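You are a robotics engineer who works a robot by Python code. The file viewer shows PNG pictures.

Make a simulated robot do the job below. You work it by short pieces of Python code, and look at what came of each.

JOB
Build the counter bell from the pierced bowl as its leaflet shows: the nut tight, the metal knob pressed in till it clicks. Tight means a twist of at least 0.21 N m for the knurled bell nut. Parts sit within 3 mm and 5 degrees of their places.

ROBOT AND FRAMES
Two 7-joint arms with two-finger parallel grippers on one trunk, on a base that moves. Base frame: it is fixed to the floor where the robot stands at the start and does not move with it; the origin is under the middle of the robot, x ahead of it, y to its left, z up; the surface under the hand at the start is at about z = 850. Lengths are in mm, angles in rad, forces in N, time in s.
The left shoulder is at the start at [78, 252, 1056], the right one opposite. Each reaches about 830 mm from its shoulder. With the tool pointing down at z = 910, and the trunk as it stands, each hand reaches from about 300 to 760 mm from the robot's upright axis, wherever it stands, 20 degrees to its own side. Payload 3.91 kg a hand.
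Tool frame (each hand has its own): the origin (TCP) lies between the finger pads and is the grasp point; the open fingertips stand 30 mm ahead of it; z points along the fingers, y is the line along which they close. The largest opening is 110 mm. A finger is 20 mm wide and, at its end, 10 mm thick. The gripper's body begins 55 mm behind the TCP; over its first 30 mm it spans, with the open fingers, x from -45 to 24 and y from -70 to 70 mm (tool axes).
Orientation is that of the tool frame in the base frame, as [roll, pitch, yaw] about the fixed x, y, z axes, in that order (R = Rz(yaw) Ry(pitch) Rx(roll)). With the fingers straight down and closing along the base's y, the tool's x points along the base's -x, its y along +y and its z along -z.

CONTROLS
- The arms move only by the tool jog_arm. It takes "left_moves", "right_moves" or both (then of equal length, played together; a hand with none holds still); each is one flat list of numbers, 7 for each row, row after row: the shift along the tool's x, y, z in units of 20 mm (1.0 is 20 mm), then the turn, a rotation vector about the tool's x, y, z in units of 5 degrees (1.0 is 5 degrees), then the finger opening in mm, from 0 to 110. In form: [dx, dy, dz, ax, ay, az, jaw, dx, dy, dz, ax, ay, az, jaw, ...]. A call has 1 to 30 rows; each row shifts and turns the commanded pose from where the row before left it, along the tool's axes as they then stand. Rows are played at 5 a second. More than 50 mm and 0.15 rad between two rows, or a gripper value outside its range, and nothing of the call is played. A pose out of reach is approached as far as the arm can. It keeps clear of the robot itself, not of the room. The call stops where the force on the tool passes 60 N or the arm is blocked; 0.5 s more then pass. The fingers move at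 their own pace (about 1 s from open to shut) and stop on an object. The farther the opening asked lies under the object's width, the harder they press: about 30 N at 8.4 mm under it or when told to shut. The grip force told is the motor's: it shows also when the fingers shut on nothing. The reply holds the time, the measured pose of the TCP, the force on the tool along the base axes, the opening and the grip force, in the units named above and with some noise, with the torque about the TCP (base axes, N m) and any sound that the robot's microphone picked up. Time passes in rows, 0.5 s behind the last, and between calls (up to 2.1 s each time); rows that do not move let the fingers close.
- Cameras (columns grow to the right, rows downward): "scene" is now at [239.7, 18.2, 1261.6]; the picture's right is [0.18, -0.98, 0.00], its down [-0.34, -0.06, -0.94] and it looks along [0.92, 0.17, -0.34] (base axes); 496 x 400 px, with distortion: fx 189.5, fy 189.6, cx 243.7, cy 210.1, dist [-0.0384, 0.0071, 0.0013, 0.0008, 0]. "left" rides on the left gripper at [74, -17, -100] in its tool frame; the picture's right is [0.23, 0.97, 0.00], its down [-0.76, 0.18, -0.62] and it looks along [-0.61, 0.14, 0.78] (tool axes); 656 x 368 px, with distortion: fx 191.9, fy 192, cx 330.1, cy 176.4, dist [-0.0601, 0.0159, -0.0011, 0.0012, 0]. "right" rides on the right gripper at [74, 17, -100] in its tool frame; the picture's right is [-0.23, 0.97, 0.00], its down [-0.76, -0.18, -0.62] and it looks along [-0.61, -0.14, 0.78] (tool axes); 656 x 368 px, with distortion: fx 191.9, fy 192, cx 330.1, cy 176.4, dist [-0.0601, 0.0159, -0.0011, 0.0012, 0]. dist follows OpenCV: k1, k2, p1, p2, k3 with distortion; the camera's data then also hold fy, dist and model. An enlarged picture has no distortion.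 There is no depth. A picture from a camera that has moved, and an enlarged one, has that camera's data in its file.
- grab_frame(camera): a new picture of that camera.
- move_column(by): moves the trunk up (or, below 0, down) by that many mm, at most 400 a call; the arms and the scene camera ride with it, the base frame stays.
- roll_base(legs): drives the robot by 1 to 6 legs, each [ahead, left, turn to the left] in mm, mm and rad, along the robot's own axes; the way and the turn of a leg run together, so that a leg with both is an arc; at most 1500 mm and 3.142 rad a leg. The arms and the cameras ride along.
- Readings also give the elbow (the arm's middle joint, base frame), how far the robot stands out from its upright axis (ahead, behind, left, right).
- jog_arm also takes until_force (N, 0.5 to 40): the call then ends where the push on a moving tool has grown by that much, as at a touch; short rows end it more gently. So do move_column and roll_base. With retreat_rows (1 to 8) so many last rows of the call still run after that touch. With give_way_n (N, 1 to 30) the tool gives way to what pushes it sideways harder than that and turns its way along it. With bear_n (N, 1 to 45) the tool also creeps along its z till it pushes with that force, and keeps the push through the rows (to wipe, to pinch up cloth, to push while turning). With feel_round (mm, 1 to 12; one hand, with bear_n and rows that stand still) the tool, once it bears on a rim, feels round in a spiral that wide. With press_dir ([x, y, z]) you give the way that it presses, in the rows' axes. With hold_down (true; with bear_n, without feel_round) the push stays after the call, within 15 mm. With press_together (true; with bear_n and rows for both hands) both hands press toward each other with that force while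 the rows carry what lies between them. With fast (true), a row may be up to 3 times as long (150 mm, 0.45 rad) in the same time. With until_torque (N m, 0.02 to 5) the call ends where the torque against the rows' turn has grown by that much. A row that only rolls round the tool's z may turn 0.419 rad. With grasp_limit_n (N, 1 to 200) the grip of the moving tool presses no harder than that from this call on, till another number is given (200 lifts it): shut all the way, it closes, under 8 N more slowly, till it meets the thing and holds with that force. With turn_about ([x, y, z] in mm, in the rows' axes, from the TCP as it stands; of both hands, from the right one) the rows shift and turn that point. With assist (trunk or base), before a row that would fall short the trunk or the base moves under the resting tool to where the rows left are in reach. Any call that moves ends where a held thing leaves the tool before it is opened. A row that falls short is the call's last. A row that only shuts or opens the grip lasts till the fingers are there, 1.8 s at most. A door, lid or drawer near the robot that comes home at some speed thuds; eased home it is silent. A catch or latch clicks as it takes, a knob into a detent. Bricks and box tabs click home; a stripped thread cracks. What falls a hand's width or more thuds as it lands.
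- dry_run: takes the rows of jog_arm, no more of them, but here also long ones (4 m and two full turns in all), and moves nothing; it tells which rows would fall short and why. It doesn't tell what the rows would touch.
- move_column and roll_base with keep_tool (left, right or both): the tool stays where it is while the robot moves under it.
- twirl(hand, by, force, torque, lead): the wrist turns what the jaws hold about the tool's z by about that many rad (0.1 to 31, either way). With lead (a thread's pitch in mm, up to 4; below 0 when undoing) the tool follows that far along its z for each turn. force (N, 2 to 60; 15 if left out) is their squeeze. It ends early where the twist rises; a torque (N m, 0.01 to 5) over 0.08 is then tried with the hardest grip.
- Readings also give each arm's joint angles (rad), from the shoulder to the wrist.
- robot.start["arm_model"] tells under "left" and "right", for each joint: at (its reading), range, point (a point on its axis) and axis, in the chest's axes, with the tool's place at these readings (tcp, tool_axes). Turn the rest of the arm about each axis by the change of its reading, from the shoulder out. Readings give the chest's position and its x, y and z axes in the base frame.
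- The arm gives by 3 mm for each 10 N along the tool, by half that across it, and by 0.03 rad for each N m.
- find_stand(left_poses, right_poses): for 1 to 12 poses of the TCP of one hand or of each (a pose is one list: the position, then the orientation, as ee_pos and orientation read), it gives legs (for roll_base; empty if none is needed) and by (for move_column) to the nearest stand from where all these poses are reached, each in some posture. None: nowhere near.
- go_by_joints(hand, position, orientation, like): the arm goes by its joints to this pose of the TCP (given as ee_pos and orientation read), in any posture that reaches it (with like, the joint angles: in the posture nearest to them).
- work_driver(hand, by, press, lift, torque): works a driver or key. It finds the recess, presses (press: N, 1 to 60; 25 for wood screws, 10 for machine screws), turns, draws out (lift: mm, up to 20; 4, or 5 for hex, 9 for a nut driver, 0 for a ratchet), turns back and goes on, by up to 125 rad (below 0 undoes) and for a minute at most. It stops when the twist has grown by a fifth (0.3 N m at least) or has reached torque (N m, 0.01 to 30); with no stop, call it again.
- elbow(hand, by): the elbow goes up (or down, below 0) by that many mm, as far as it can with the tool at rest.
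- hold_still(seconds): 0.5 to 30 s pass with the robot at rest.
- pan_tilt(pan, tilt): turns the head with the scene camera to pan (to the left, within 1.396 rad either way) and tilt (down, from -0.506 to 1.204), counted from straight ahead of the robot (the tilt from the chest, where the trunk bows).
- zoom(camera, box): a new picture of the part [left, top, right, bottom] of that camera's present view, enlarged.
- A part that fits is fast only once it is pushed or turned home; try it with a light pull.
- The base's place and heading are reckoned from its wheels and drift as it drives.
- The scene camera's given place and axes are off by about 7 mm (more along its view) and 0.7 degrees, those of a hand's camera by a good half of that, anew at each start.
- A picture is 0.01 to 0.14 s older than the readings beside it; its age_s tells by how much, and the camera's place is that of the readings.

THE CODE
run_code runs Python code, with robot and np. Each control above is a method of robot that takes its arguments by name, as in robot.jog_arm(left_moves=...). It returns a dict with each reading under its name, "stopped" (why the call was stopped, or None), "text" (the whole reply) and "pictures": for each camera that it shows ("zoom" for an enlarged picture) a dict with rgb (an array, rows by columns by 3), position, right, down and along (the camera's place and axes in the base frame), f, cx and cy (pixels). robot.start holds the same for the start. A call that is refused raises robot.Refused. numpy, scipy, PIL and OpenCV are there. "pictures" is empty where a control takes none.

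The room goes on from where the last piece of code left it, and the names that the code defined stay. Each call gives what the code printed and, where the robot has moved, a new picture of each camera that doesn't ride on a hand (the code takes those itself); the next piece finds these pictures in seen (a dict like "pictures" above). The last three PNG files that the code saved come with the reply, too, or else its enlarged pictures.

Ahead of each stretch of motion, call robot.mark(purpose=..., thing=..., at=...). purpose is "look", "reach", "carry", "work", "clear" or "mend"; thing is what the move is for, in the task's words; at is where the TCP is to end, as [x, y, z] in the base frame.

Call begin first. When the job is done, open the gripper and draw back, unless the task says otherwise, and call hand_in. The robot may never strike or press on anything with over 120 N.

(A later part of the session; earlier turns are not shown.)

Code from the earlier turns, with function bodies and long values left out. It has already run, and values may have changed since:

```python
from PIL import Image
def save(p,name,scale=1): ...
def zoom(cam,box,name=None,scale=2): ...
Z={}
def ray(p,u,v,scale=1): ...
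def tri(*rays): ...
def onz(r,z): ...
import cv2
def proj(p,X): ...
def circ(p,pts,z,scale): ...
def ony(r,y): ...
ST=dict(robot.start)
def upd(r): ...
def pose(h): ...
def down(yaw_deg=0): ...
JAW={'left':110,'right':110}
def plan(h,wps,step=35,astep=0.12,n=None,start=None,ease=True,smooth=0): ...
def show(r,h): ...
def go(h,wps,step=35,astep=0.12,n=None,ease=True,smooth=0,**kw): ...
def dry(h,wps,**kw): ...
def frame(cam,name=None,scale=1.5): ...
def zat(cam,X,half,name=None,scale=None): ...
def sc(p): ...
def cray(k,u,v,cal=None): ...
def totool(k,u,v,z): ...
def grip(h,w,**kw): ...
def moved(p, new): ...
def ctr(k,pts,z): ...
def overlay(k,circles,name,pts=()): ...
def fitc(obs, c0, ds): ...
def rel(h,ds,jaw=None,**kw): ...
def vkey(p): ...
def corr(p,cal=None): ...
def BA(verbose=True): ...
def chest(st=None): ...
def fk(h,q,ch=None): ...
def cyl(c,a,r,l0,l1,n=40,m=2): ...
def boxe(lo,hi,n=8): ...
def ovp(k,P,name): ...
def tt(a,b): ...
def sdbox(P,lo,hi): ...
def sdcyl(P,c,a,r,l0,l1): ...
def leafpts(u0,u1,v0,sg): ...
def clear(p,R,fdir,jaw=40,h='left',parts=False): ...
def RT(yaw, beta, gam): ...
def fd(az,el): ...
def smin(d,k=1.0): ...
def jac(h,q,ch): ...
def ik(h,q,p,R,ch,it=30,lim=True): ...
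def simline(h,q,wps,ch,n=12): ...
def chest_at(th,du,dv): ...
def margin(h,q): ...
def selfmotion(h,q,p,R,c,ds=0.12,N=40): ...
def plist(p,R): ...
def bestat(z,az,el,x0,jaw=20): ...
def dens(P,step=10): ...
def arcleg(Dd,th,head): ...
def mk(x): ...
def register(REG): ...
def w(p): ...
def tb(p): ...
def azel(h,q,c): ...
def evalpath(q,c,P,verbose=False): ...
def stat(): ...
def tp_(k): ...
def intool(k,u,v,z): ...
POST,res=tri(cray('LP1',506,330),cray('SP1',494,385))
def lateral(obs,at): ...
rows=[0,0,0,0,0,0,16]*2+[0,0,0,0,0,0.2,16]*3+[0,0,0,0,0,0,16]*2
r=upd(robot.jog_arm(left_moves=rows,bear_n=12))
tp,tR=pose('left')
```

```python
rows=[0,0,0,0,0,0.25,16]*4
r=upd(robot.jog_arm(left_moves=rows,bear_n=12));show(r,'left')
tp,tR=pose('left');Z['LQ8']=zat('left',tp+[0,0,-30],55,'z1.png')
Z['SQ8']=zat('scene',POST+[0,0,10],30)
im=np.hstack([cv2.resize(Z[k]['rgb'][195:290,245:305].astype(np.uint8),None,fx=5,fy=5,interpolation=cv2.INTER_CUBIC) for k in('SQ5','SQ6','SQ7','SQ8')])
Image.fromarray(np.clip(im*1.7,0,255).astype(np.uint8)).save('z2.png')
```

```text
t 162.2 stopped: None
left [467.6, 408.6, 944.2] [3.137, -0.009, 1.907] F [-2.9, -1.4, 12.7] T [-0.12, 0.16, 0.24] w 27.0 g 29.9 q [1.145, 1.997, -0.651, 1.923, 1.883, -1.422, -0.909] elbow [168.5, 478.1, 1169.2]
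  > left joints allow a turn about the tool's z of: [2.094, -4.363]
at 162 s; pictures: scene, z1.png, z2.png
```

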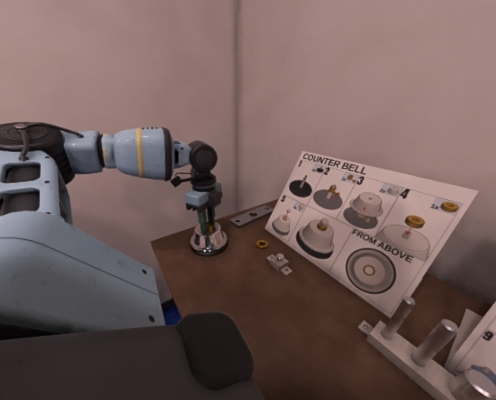

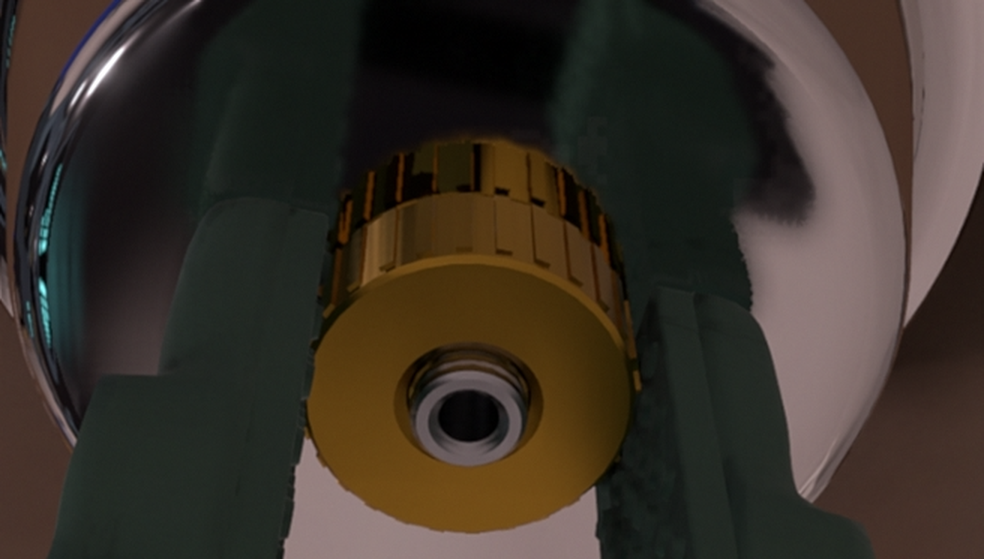

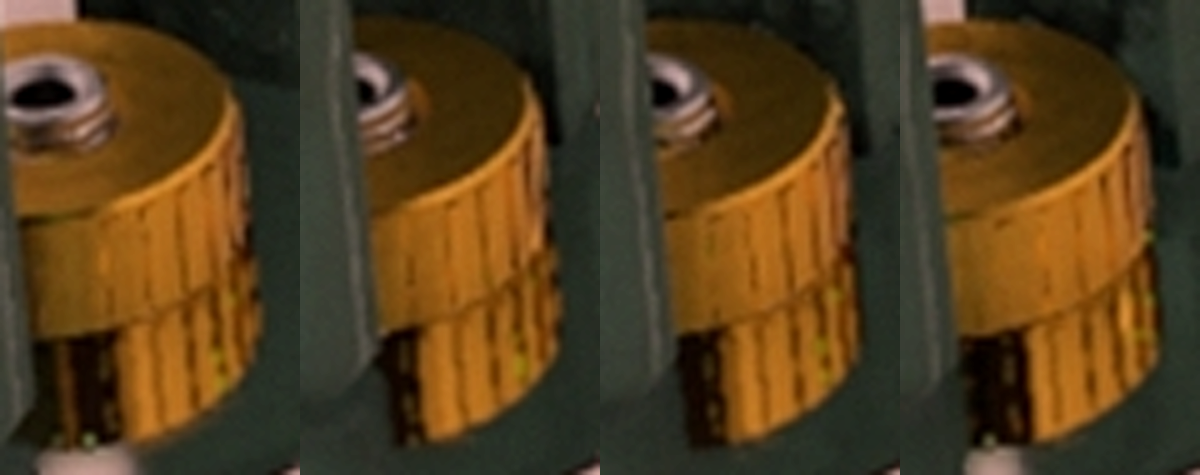

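```python
rows=[0,0,0,0,0,0.4,16]*6
r=upd(robot.jog_arm(left_moves=rows,bear_n=14));show(r,'left')
tp,tR=pose('left');Z['LQ9']=zat('left',tp+[0,0,-30],55,'z1.png')
Z['SQ9']=zat('scene',POST+[0,0,10],30,'z2.png')
```

```text
t 163.8 stopped: None
left [468.2, 406.5, 944.1] [3.14, -0.004, 1.693] F [-0.6, -4.9, 13.1] T [-0.28, 0.23, 0.25] w 26.4 g 29.5 q [1.164, 1.984, -0.658, 1.923, 1.88, -1.435, -1.117] elbow [171.0, 482.6, 1166.6]
  > left joints allow a turn about the tool's z of: [1.92, -4.538]
at 164 s; pictures: scene, z1.png, z2.png
```

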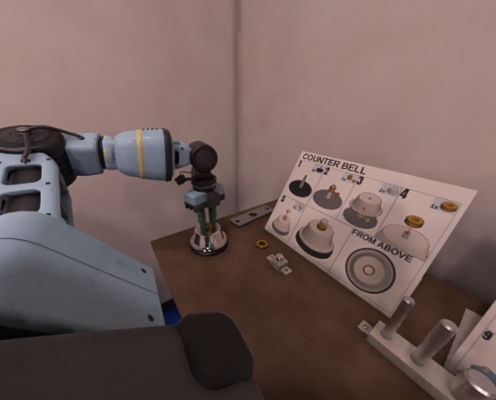

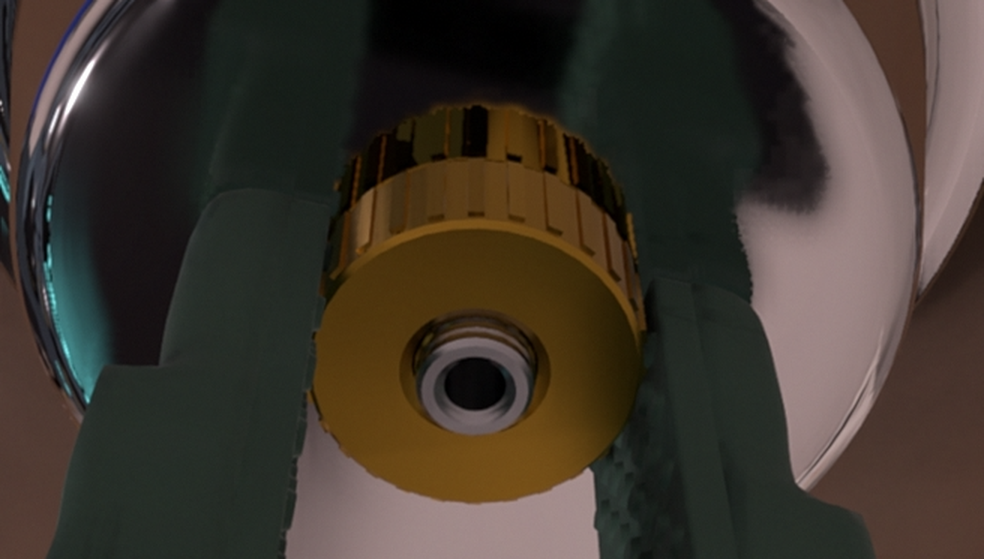

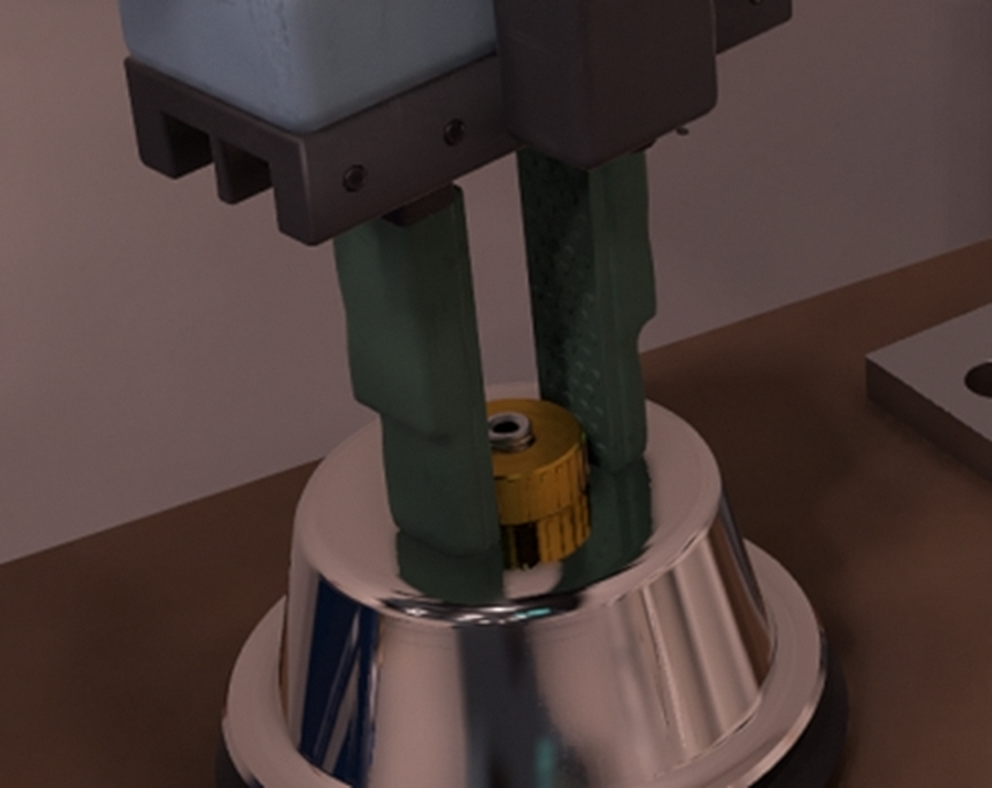

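```python
a,ra=tri(cray('LP2',683,205),cray('SP2',382,424));b,rb=tri(cray('LP2',364,235),cray('SP2',595,449));print(a,ra,b,rb)
k,rk=tri(cray('LP2',444,214),cray('SP2',493,389));print(k,rk)
KN=np.r_[((a+b)/2)[:2],882];print(KN)
robot.mark(purpose='clear',thing='knurled bell nut',at=[468,407,975])
r=rel('left',[[0,0,1],[0,0,2],[0,0,2],[0,0,10],[0,0,20]],jaw=42)
robot.mark(purpose='reach',thing='metal knob',at=[float(KN[0]),float(KN[1]),900])
Rk=down(-45)
r=go('left',[([478,385,985],down(-80)),([535,245,975],down(-52)),([KN[0],KN[1],935],Rk)],step=30,smooth=2)
Z['LR1']=zat('left',KN,60,'z1.png')
Z['SR1']=zat('scene',KN+[0,0,10],36,'z2.png')
Z['SR2']=zat('scene',POST+[0,0,-15],30,'z3.png')
```

```text
[541.1 216.9 866.1] [0.2, 0.2] [570.7 176.2 866.7] [0.4, 0.4]
[555.8 196.7 881.3] [0.3, 0.3]
[555.9  196.55 882.  ]
t 165.5 stopped: None
left [467.6, 410.0, 971.9] [3.132, -0.009, 1.689] F [-0.4, -0.5, 0.2] T [-0.03, -0.04, 0.0] w 41.5 g 0.1 q [1.171, 2.0, -0.59, 1.902, 1.909, -1.504, -1.133] elbow [167.4, 477.3, 1170.7]
  > left joints allow a turn about the tool's z of: [1.92, -4.538]
t 168.2 stopped: None
left [554.7, 194.8, 935.1] [-3.14, -0.005, 2.352] F [0.4, 0.1, -0.3] T [-0.03, -0.01, 0.01] w 41.5 g 0.0 q [0.035, 2.246, 0.386, 1.89, 2.068, -1.187, -0.016] elbow [330.3, 380.1, 1229.3]
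  > left joints allow a turn about the tool's z of: [2.967, -3.142]
at 168 s; pictures: scene, z1.png, z2.png, z3.png
```

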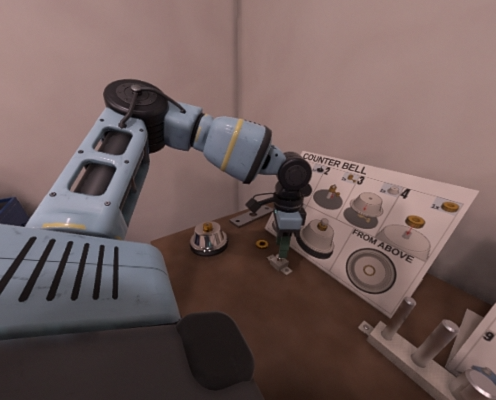

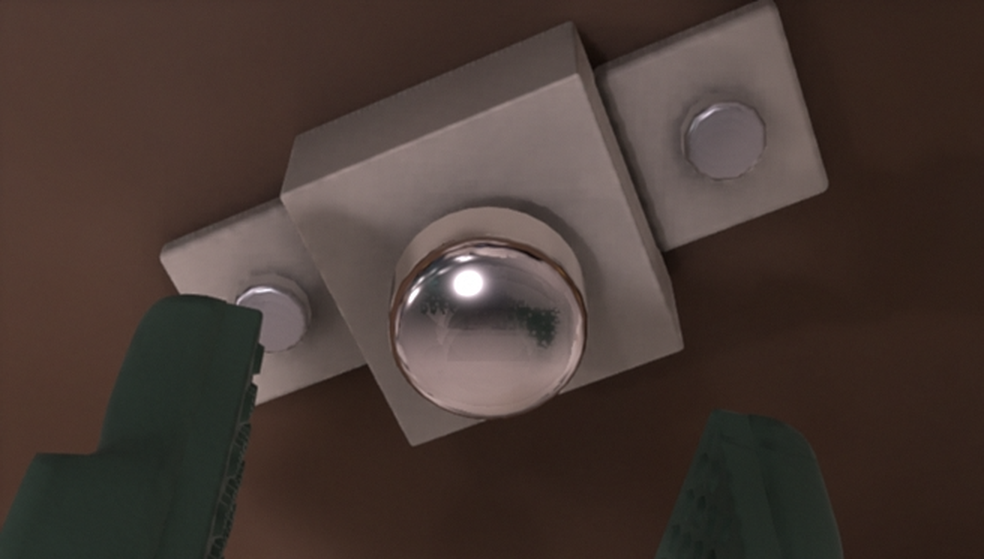

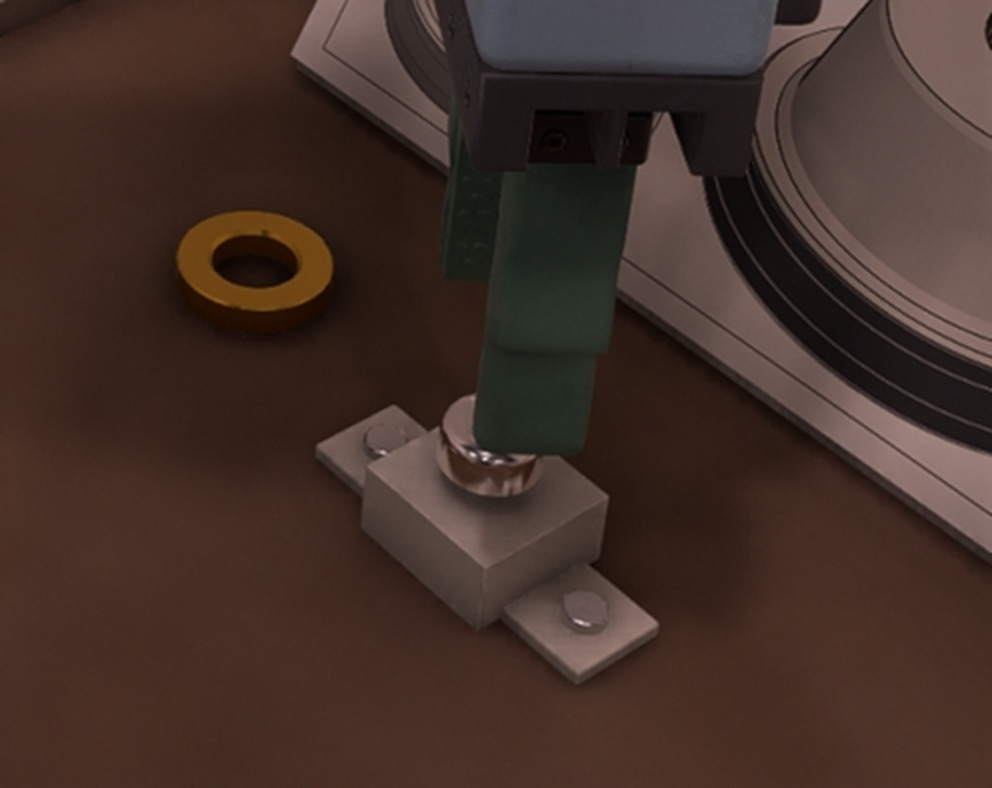

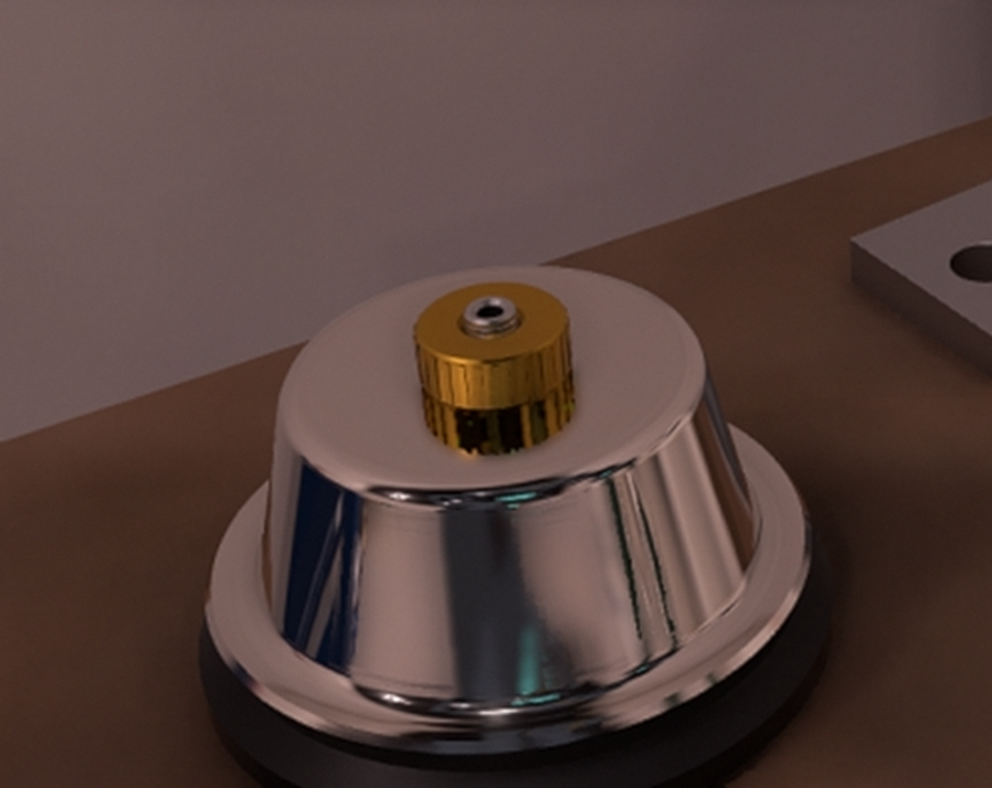

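```python
cs=[(282,198),(579,72),(683,347),(413,446)]
print([tri(cray('LR1',*a),cray('SR1',*b)) for a,b in[(cs[0],(487,566)),(cs[1],(366,467)),(cs[3],(608,495))]])
Cn=np.array([intool('LR1',u,v,69.3) for u,v in cs]);print(Cn.mean(0),np.linalg.norm(Cn[0]-Cn[2]),np.linalg.norm(Cn[1]-Cn[3]))
for zz in(55,57): print('top',zz,circ(tp_('LR1'),[(389,328),(488,238),(588,328),(488,419)],zz,1.5))
for zz in(64,66): print('bottom',zz,circ(tp_('LR1'),[(405,255),(488,206),(572,250)],zz,1.5))
print(Z['LR1']['position'],ST['left_ee_pos'])
m=Cn.mean(0);assert np.linalg.norm(m[:2])<5
rows=[m[0]/40,m[1]/40,8/20,0,0,0,38, m[0]/40,m[1]/40,12/20,0,0,0,35, 0,0,10/20,0,0,0,35, 0,0,5.5/20,0,0,0,35]
r=upd(robot.jog_arm(left_moves=[float(x) for x in rows]));JAW['left']=35;show(r,'left')
Z['LR2']=zat('left',KN,60,'z1.png')
Z['SR3']=zat('scene',KN+[0,0,0],36,'z2.png')
```

```text
[(array([537.2, 182.5, 865.7]), [0.2, 0.2]), (array([542.7, 218.2, 864.4]), [0.2, 0.2]), (array([572.4, 177.2, 865.5]), [0.0, 0.0])]
[-0.58456931  1.89898804 69.3       ] 50.791395713521744 51.3193930714413
top 55 (array([-0.5,  1.9, 22.1]), 0.07)
top 57 (array([-1.5,  2.1, 22.4]), 0.07)
bottom 64 (array([-0.5,  2. , 21.6]), 0.0)
bottom 66 (array([-1.5,  2.2, 21.9]), 0.0)
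[ 492.7  236.3 1035.6] [554.7, 194.8, 935.1]
t 169.3 stopped: None
left [555.8, 196.6, 899.6] [-3.14, -0.005, 2.352] F [-0.8, 0.2, -0.1] T [0.02, 0.01, 0.02] w 34.7 g 0.1 q [-0.033, 2.253, 0.356, 1.902, 2.028, -1.096, -0.003] elbow [342.0, 373.4, 1215.9]
  > left joints allow a turn about the tool's z of: [2.967, -3.142]
at 169 s; pictures: scene, z1.png, z2.png
```

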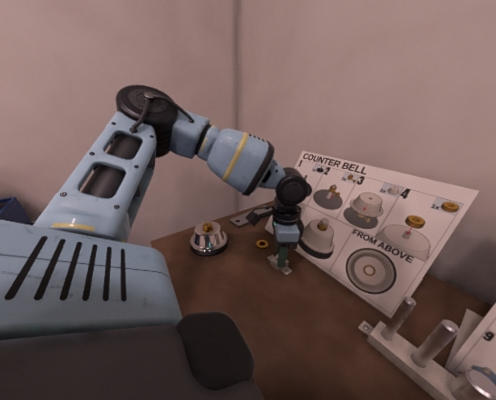

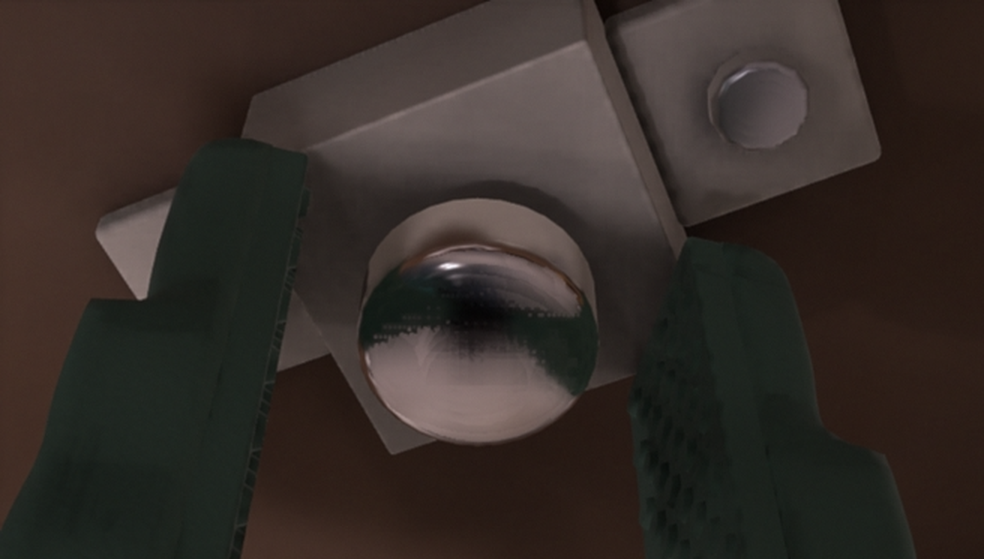

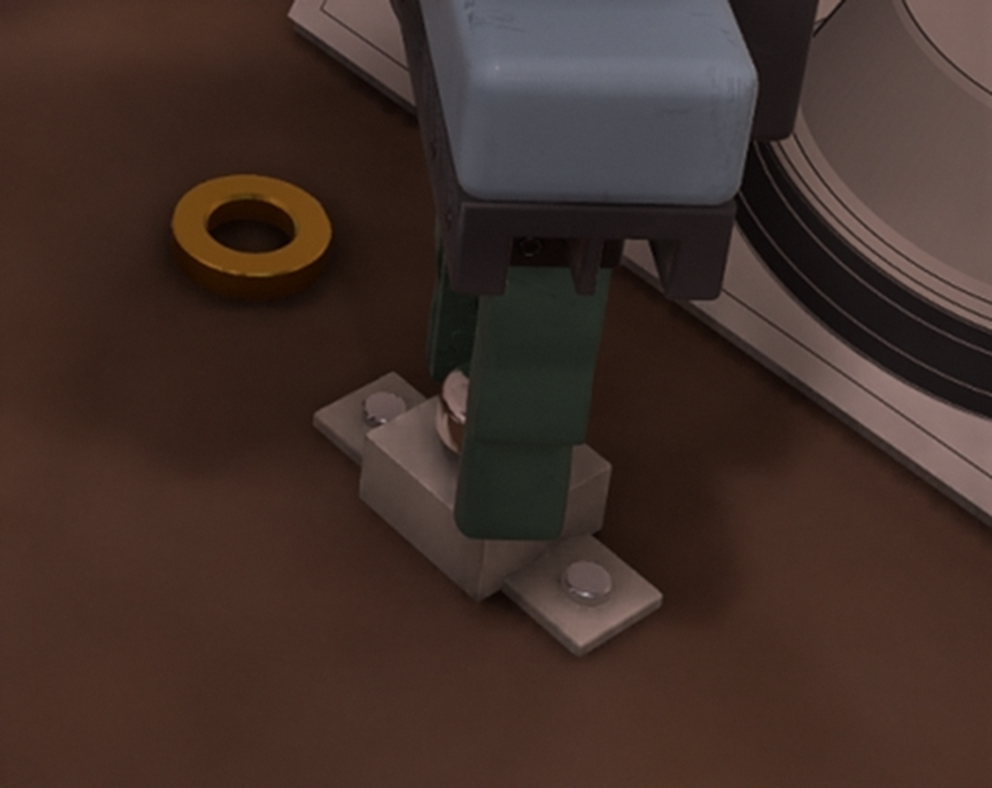

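```python
print(circ(tp_('LR2'),[(358,343),(479,241),(599,343),(479,446)],19.6,1.5))
r=grip('left',11)
robot.mark(purpose='carry',thing='metal knob',at=[467,410,962])
tp,tR=pose('left')
P2=onz(cray('SR2',489,311),925.7);print(P2)
r=rel('left',[[0,0,3],[0,0,7],[0,0,12]])
r=go('left',[(tp+[-5,12,65],Rk),([500,330,995],Rk),([P2[0]+2,P2[1]-5,992],Rk),([P2[0],P2[1],982],Rk)],step=26,smooth=2)
tp,tR=pose('left');Z['LS1']=zat('left',tp+[0,0,-38],55,'z1.png')
Z['SS1']=zat('scene',POST+[0,0,10],24,'z2.png')
Z['RS1']=zat('right',POST+[0,0,10],36,'z3.png')
```

```text
(array([-0.5,  0.3, 22.5]), 0.18)
t 170.1 stopped: None
left [557.5, 197.2, 900.8] [-3.14, -0.003, 2.352] F [-0.8, -0.4, 0.2] T [0.0, 0.0, 0.01] w 20.1 g 28.9 q [-0.031, 2.251, 0.356, 1.902, 2.03, -1.1, -0.003] elbow [342.0, 373.4, 1215.9]
  > left_mean force: [0.17, 0.21, -0.06]
  > right_mean force: [-0.17, 0.45, -0.24]
  > left joints allow a turn about the tool's z of: [2.967, -3.142]
[467.56916073 410.5586019  925.7       ]
t 171.2 stopped: None
left [558.0, 197.8, 921.1] [-3.14, -0.003, 2.352] F [0.4, -0.4, -0.8] T [-0.01, -0.02, 0.0] w 20.1 g 29.2 q [0.012, 2.25, 0.368, 1.89, 2.058, -1.15, -0.019] elbow [332.0, 375.9, 1225.2]
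  > left joints allow a turn about the tool's z of: [2.967, -3.142]
t 174.5 stopped: None
left [466.0, 411.0, 983.1] [-3.141, -0.003, 2.36] F [-0.1, -0.2, -0.3] T [-0.03, 0.0, -0.03] w 20.1 g 29.1 q [1.166, 2.005, -0.562, 1.885, 1.934, -1.538, -0.473] elbow [161.0, 476.0, 1173.4]
  > left joints allow a turn about the tool's z of: [2.618, -3.84]
at 174 s; pictures: scene, z1.png, z2.png, z3.png
```

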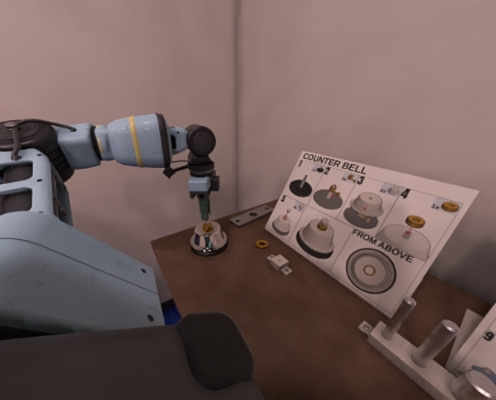

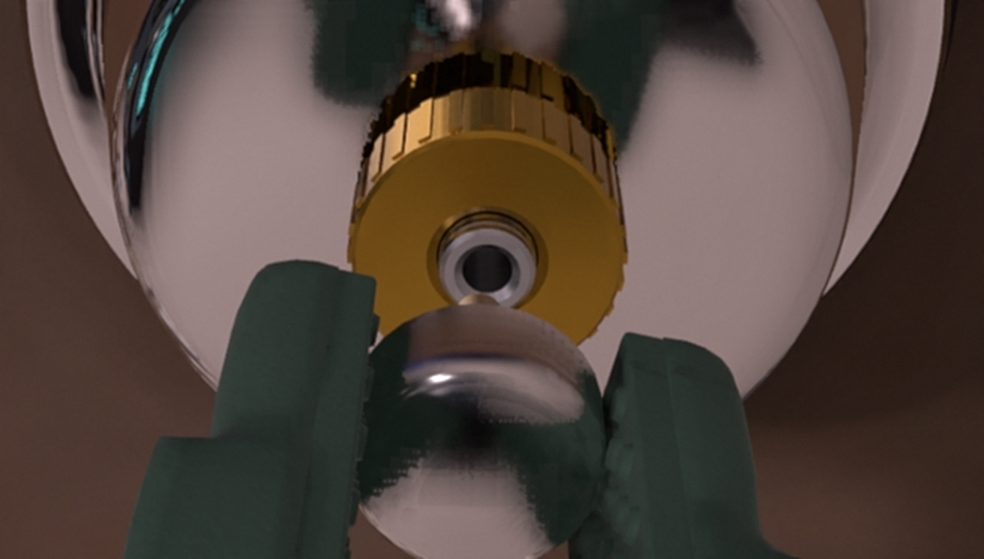

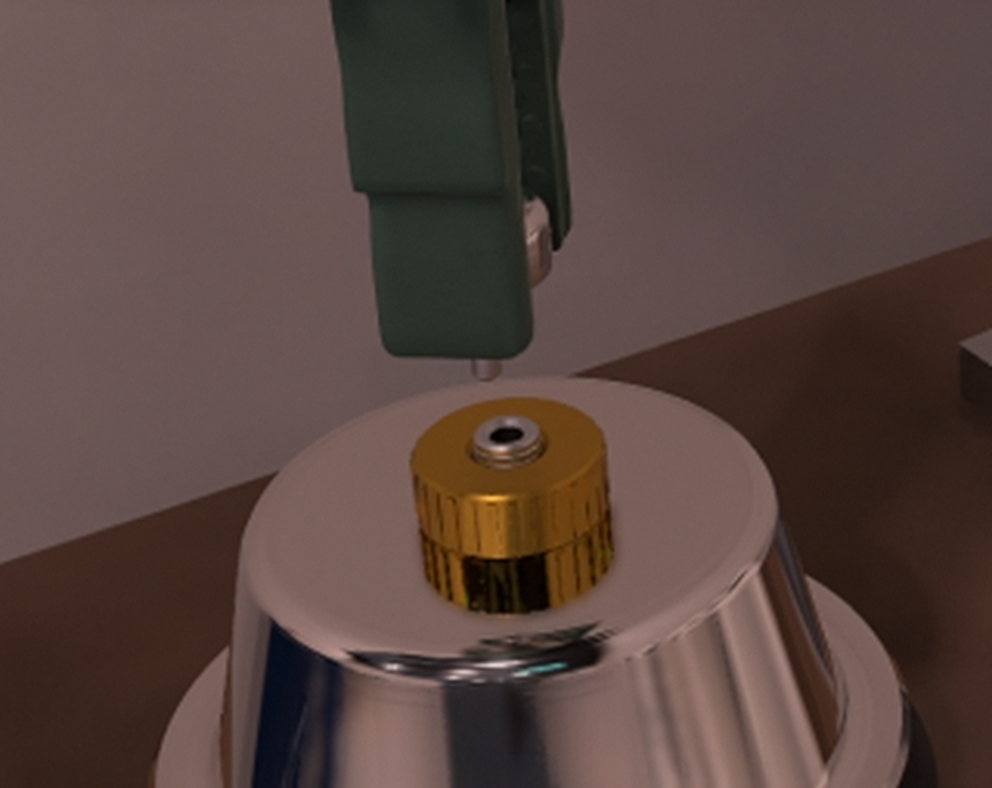

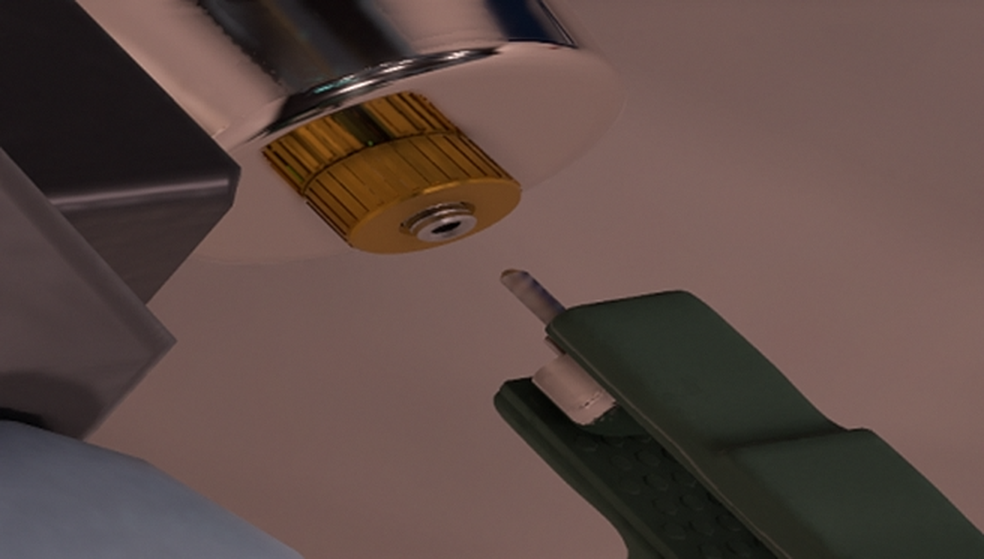

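```python
d=lateral([('LS1',(479,310),(487,268)),('SS1',(486,376),(507,435)),('RS1',(510,274),(446,228))],POST);print(d)
s,rs=tri(cray('LS1',479,310),cray('SS1',486,376));q,rq=tri(cray('LS1',487,268),cray('SS1',507,435));print(s,rs,q,rq)
print('stem lean',lateral([('RS1',(510,274),(555,315))],POST))
gap=s[2]-q[2]
r=rel('left',[[d[0]*.6,d[1]*.6,-(gap-2)*.5],[d[0]*.4,d[1]*.4,-(gap-2)*.5]])
tp,tR=pose('left');Z['LS2']=zat('left',tp+[0,0,-38],55,'z1.png')
Z['SS2']=zat('scene',POST+[0,0,10],24,'z2.png')
Z['RS2']=zat('right',POST+[0,0,10],36,'z3.png')
```

```text
LS1 azimuth -33 target is left by 0.71
SS1 azimuth 59 target is left by -2.14
RS1 azimuth 76 target is left by -1.94
[ 2.02261212 -0.51176983]
[466.5 411.  936.6] [0.8, 0.8] [468.5 410.7 925.2] [0.5, 0.5]
RS1 azimuth 76 target is left by 0.25
stem lean [-0.24275525  0.0594013 ]
t 175.1 stopped: None
left [468.6, 410.1, 974.8] [-3.141, -0.003, 2.36] F [0.5, 0.1, 0.5] T [0.01, 0.01, 0.05] w 20.1 g 29.0 q [1.157, 1.993, -0.574, 1.888, 1.918, -1.52, -0.464] elbow [171.2, 478.0, 1167.5]
  > left joints allow a turn about the tool's z of: [2.618, -3.84]
at 175 s; pictures: scene, z1.png, z2.png, z3.png
```

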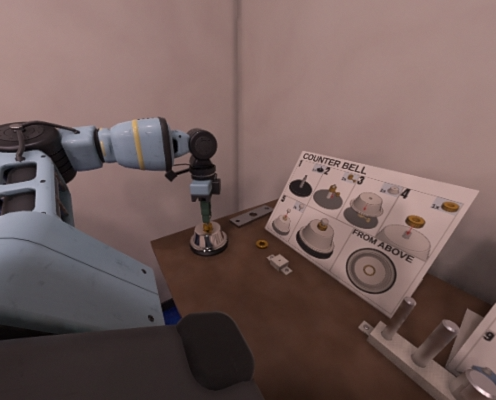

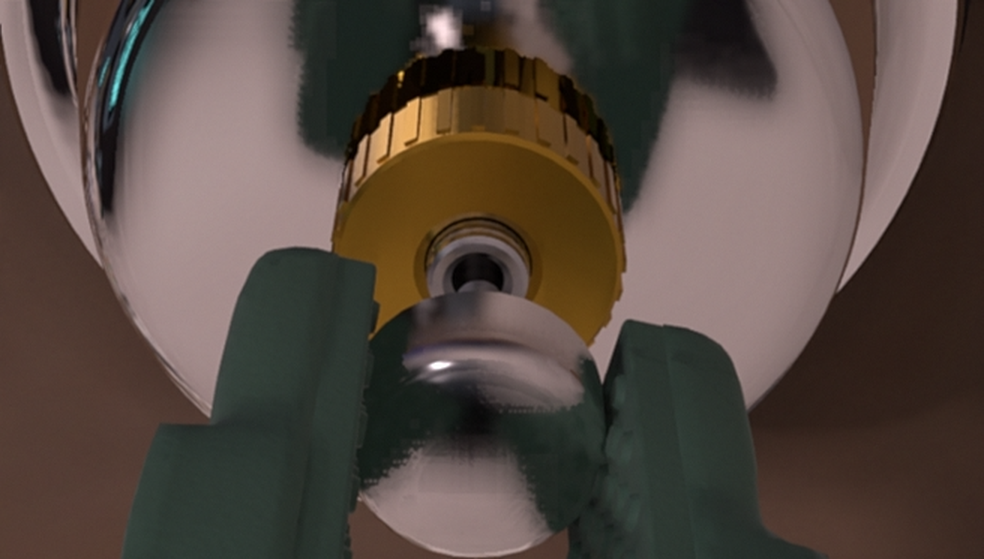

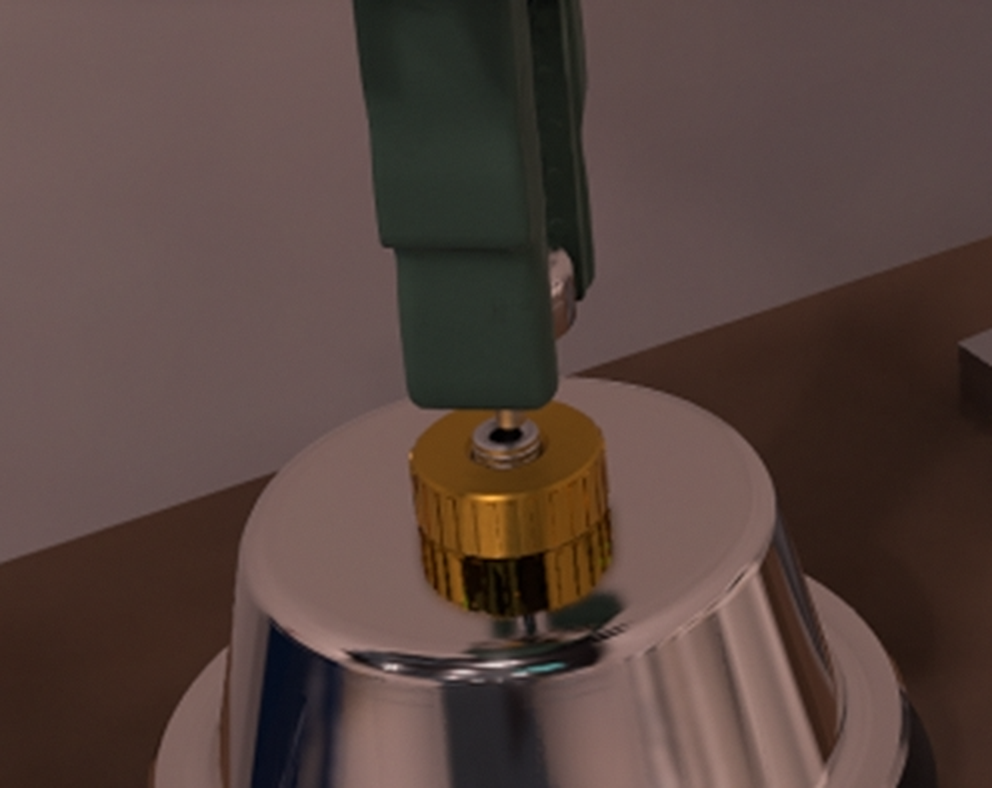

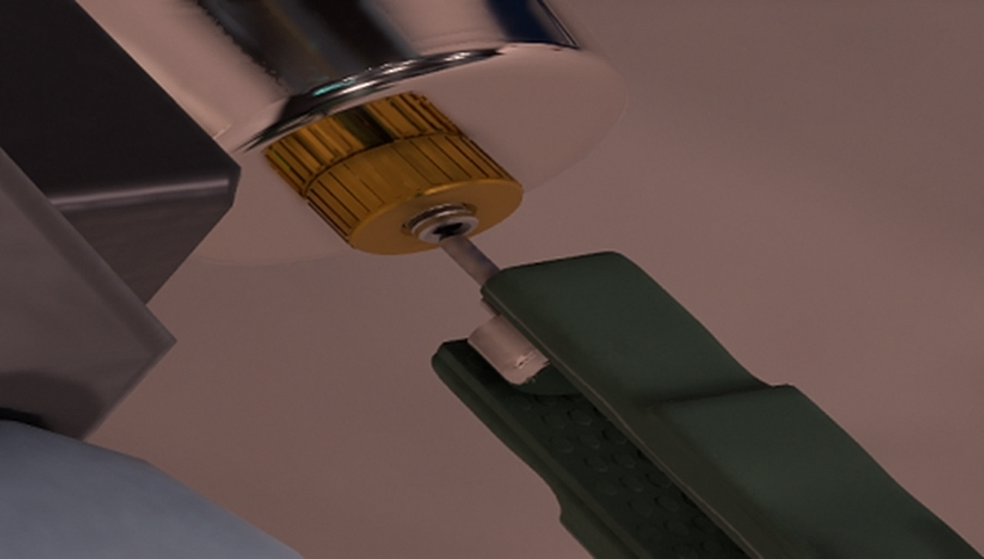

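```python
d=lateral([('LS2',(478,297),(478,276)),('SS2',(510,424),(506,436)),('RS2',(451,240),(448,229))],POST);print(d)
robot.mark(purpose='work',thing='metal knob',at=[468,410,958])
r=rel('left',[[d[0],d[1],-0.5],[0,0,-2],[0,0,-2.5],[0,0,-2.5],[0,0,-2.5]]+[[0,0,-1.5]]*10,until_force=20)
tp,tR=pose('left');Z['LS3']=zat('left',tp+[0,0,-30],55,'z1.png')
Z['SS3']=zat('scene',POST+[0,0,10],24,'z2.png')
Z['RS3']=zat('right',POST+[0,0,10],36,'z3.png')
```

```text
LS2 azimuth -33 target is left by -0.05
SS2 azimuth 59 target is left by 0.76
RS2 azimuth 76 target is left by 1.03
[-0.80671066  0.40992658]
t 178.6 stopped: stopped in row 15 (left hand): the force on the tool changed by as much as was asked; the commanded pose now lies on the row's line, as far along as the tool got
left [466.9, 411.0, 960.7] [3.136, 0.0, 2.361] F [1.0, -0.6, 2.7] T [0.09, -0.04, -0.04] w 20.1 g 29.0 q [1.168, 1.997, -0.621, 1.908, 1.902, -1.473, -0.463] elbow [166.8, 479.1, 1167.1]
  > left joints allow a turn about the tool's z of: [2.443, -3.84]
  > heard: snap
  > stopped in row 15 (left hand): the force on the tool changed by as much as was asked; the commanded pose now lies on the row's line, as far along as the tool got
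at 179 s; pictures: scene, z1.png, z2.png, z3.png
```

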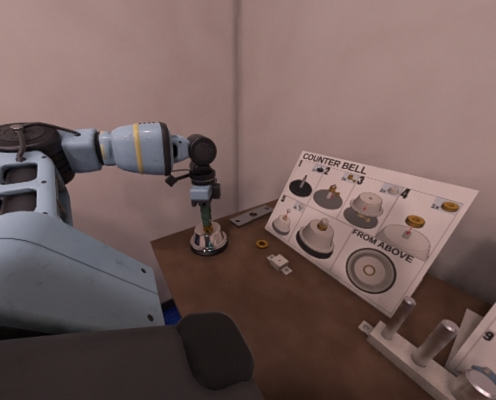

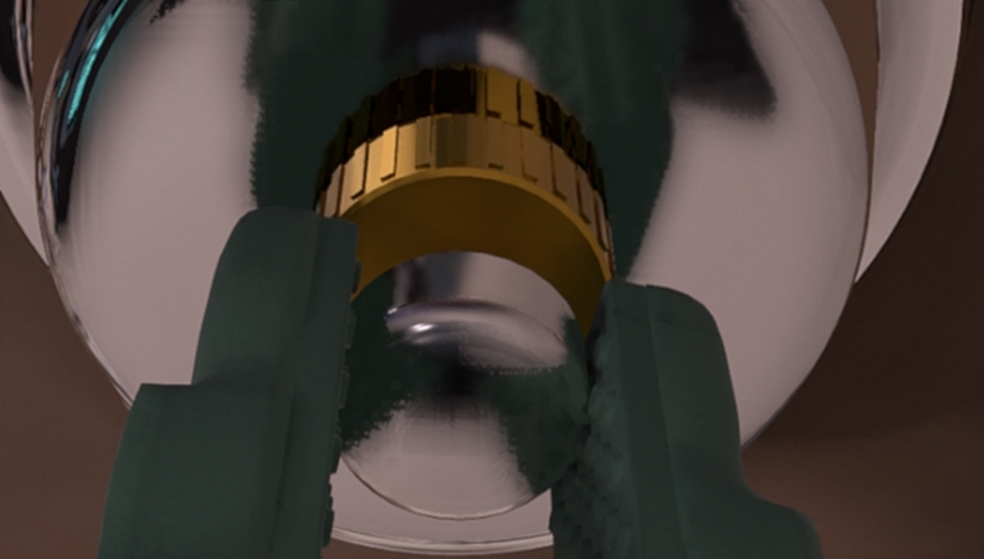

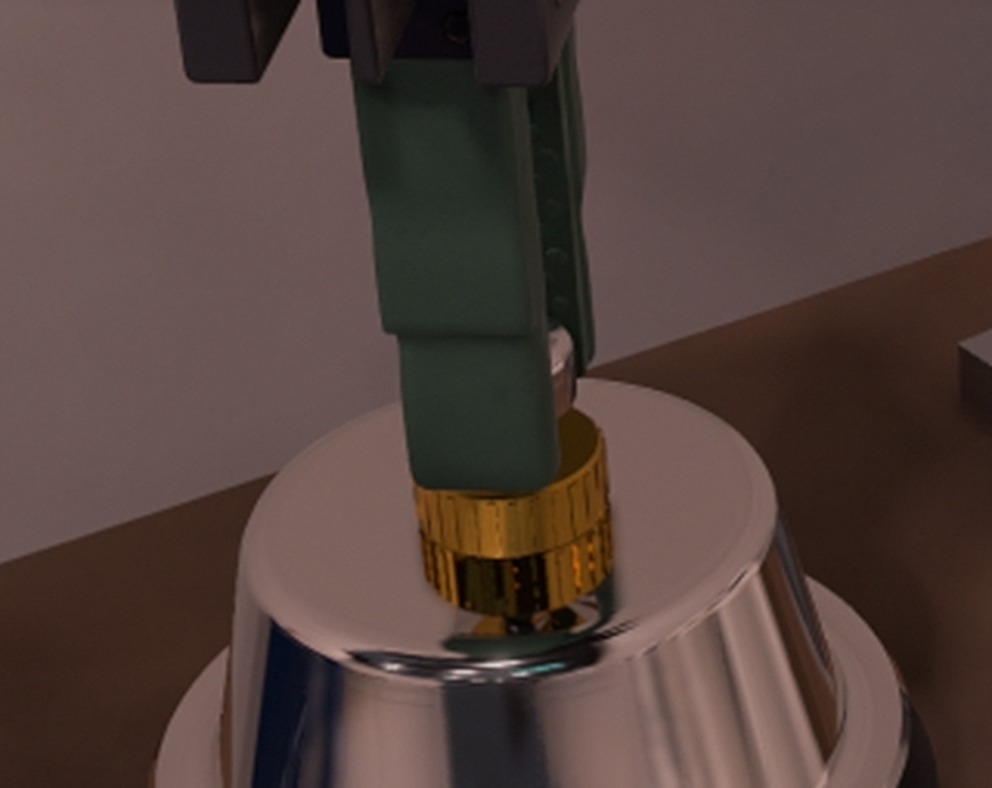

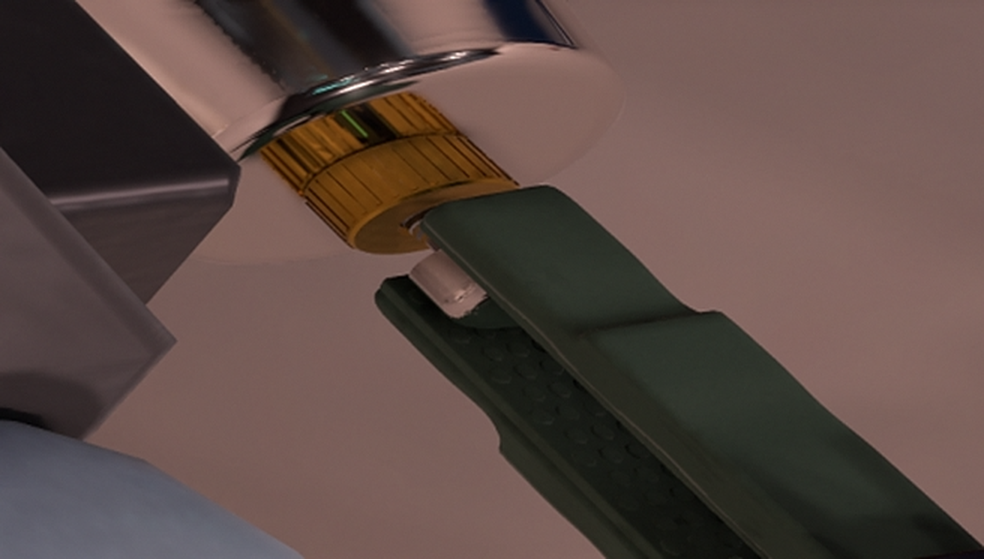

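```python
r=rel('left',[[0,0,0.7]]*3+[[0,0,0]]*2)
Z['RS4']=zat('right',POST+[0,0,10],36,'z3.png')
```

```text
t 179.7 stopped: None
left [466.9, 410.9, 960.7] [3.136, 0.0, 2.361] F [2.0, 2.4, -1.8] T [0.13, -0.13, -0.02] w 20.1 g 28.8 q [1.169, 1.998, -0.621, 1.911, 1.902, -1.473, -0.461] elbow [169.4, 478.8, 1170.7]
  > left_mean force: [2.12, 1.87, -1.63]
  > right_mean force: [-0.54, -0.18, 0.26]
  > left joints allow a turn about the tool's z of: [2.443, -3.84]
at 180 s; pictures: scene, z3.png
```

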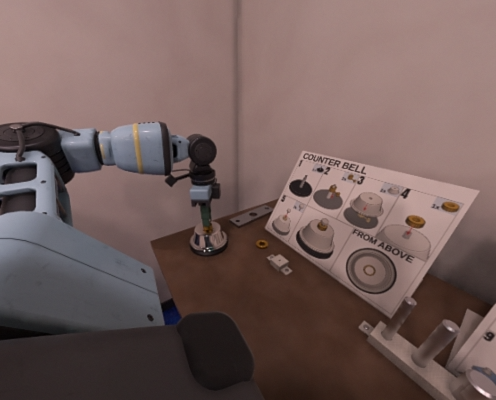

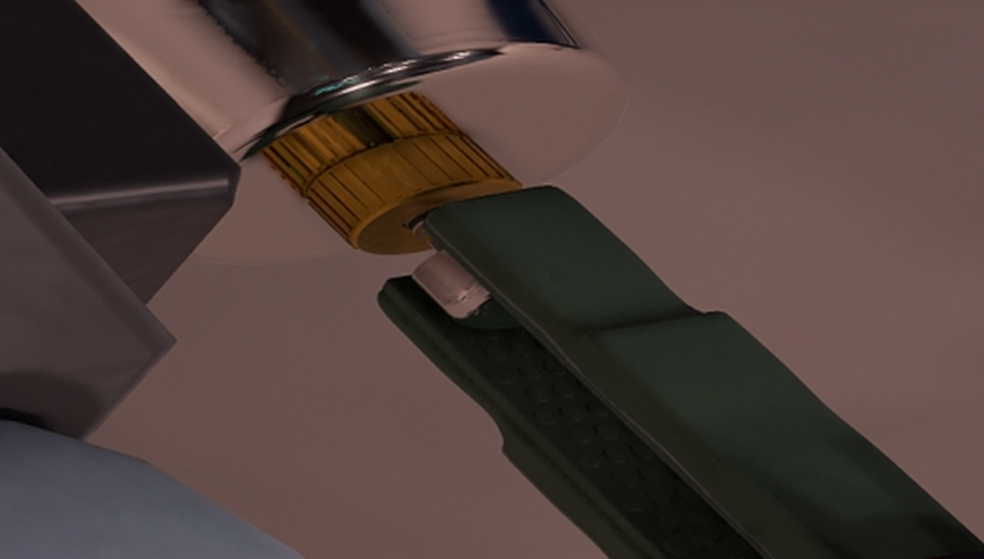

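```python
robot.mark(purpose='clear',thing='counter bell',at=[455,395,1075])
r=rel('left',[[0,0,0],[0,0,0],[0,0,8],[0,0,20],[-3,-4,30],[-4,-5,28],[-3,-4,19],[-2,-3,9]],jaw=55)
Z['ST1']=zat('scene',POST+[0,0,-15],30,'z1.png')
Z['RT1']=zat('right',POST+[0,0,-10],50,'z2.png')
Z['LT1']=zat('left',POST+[0,0,-10],85,'z3.png')
```

```text
t 182.2 stopped: None
left [454.6, 393.6, 1074.2] [-3.141, 0.0, 2.362] F [-0.3, -0.4, -0.4] T [-0.01, 0.01, 0.01] w 55.4 g 0.0 q [1.1, 2.058, -0.272, 1.813, 2.054, -1.747, -0.447] elbow [162.2, 465.6, 1198.6]
  > left joints allow a turn about the tool's z of: [2.618, -3.84]
at 182 s; pictures: scene, z1.png, z2.png, z3.png
```

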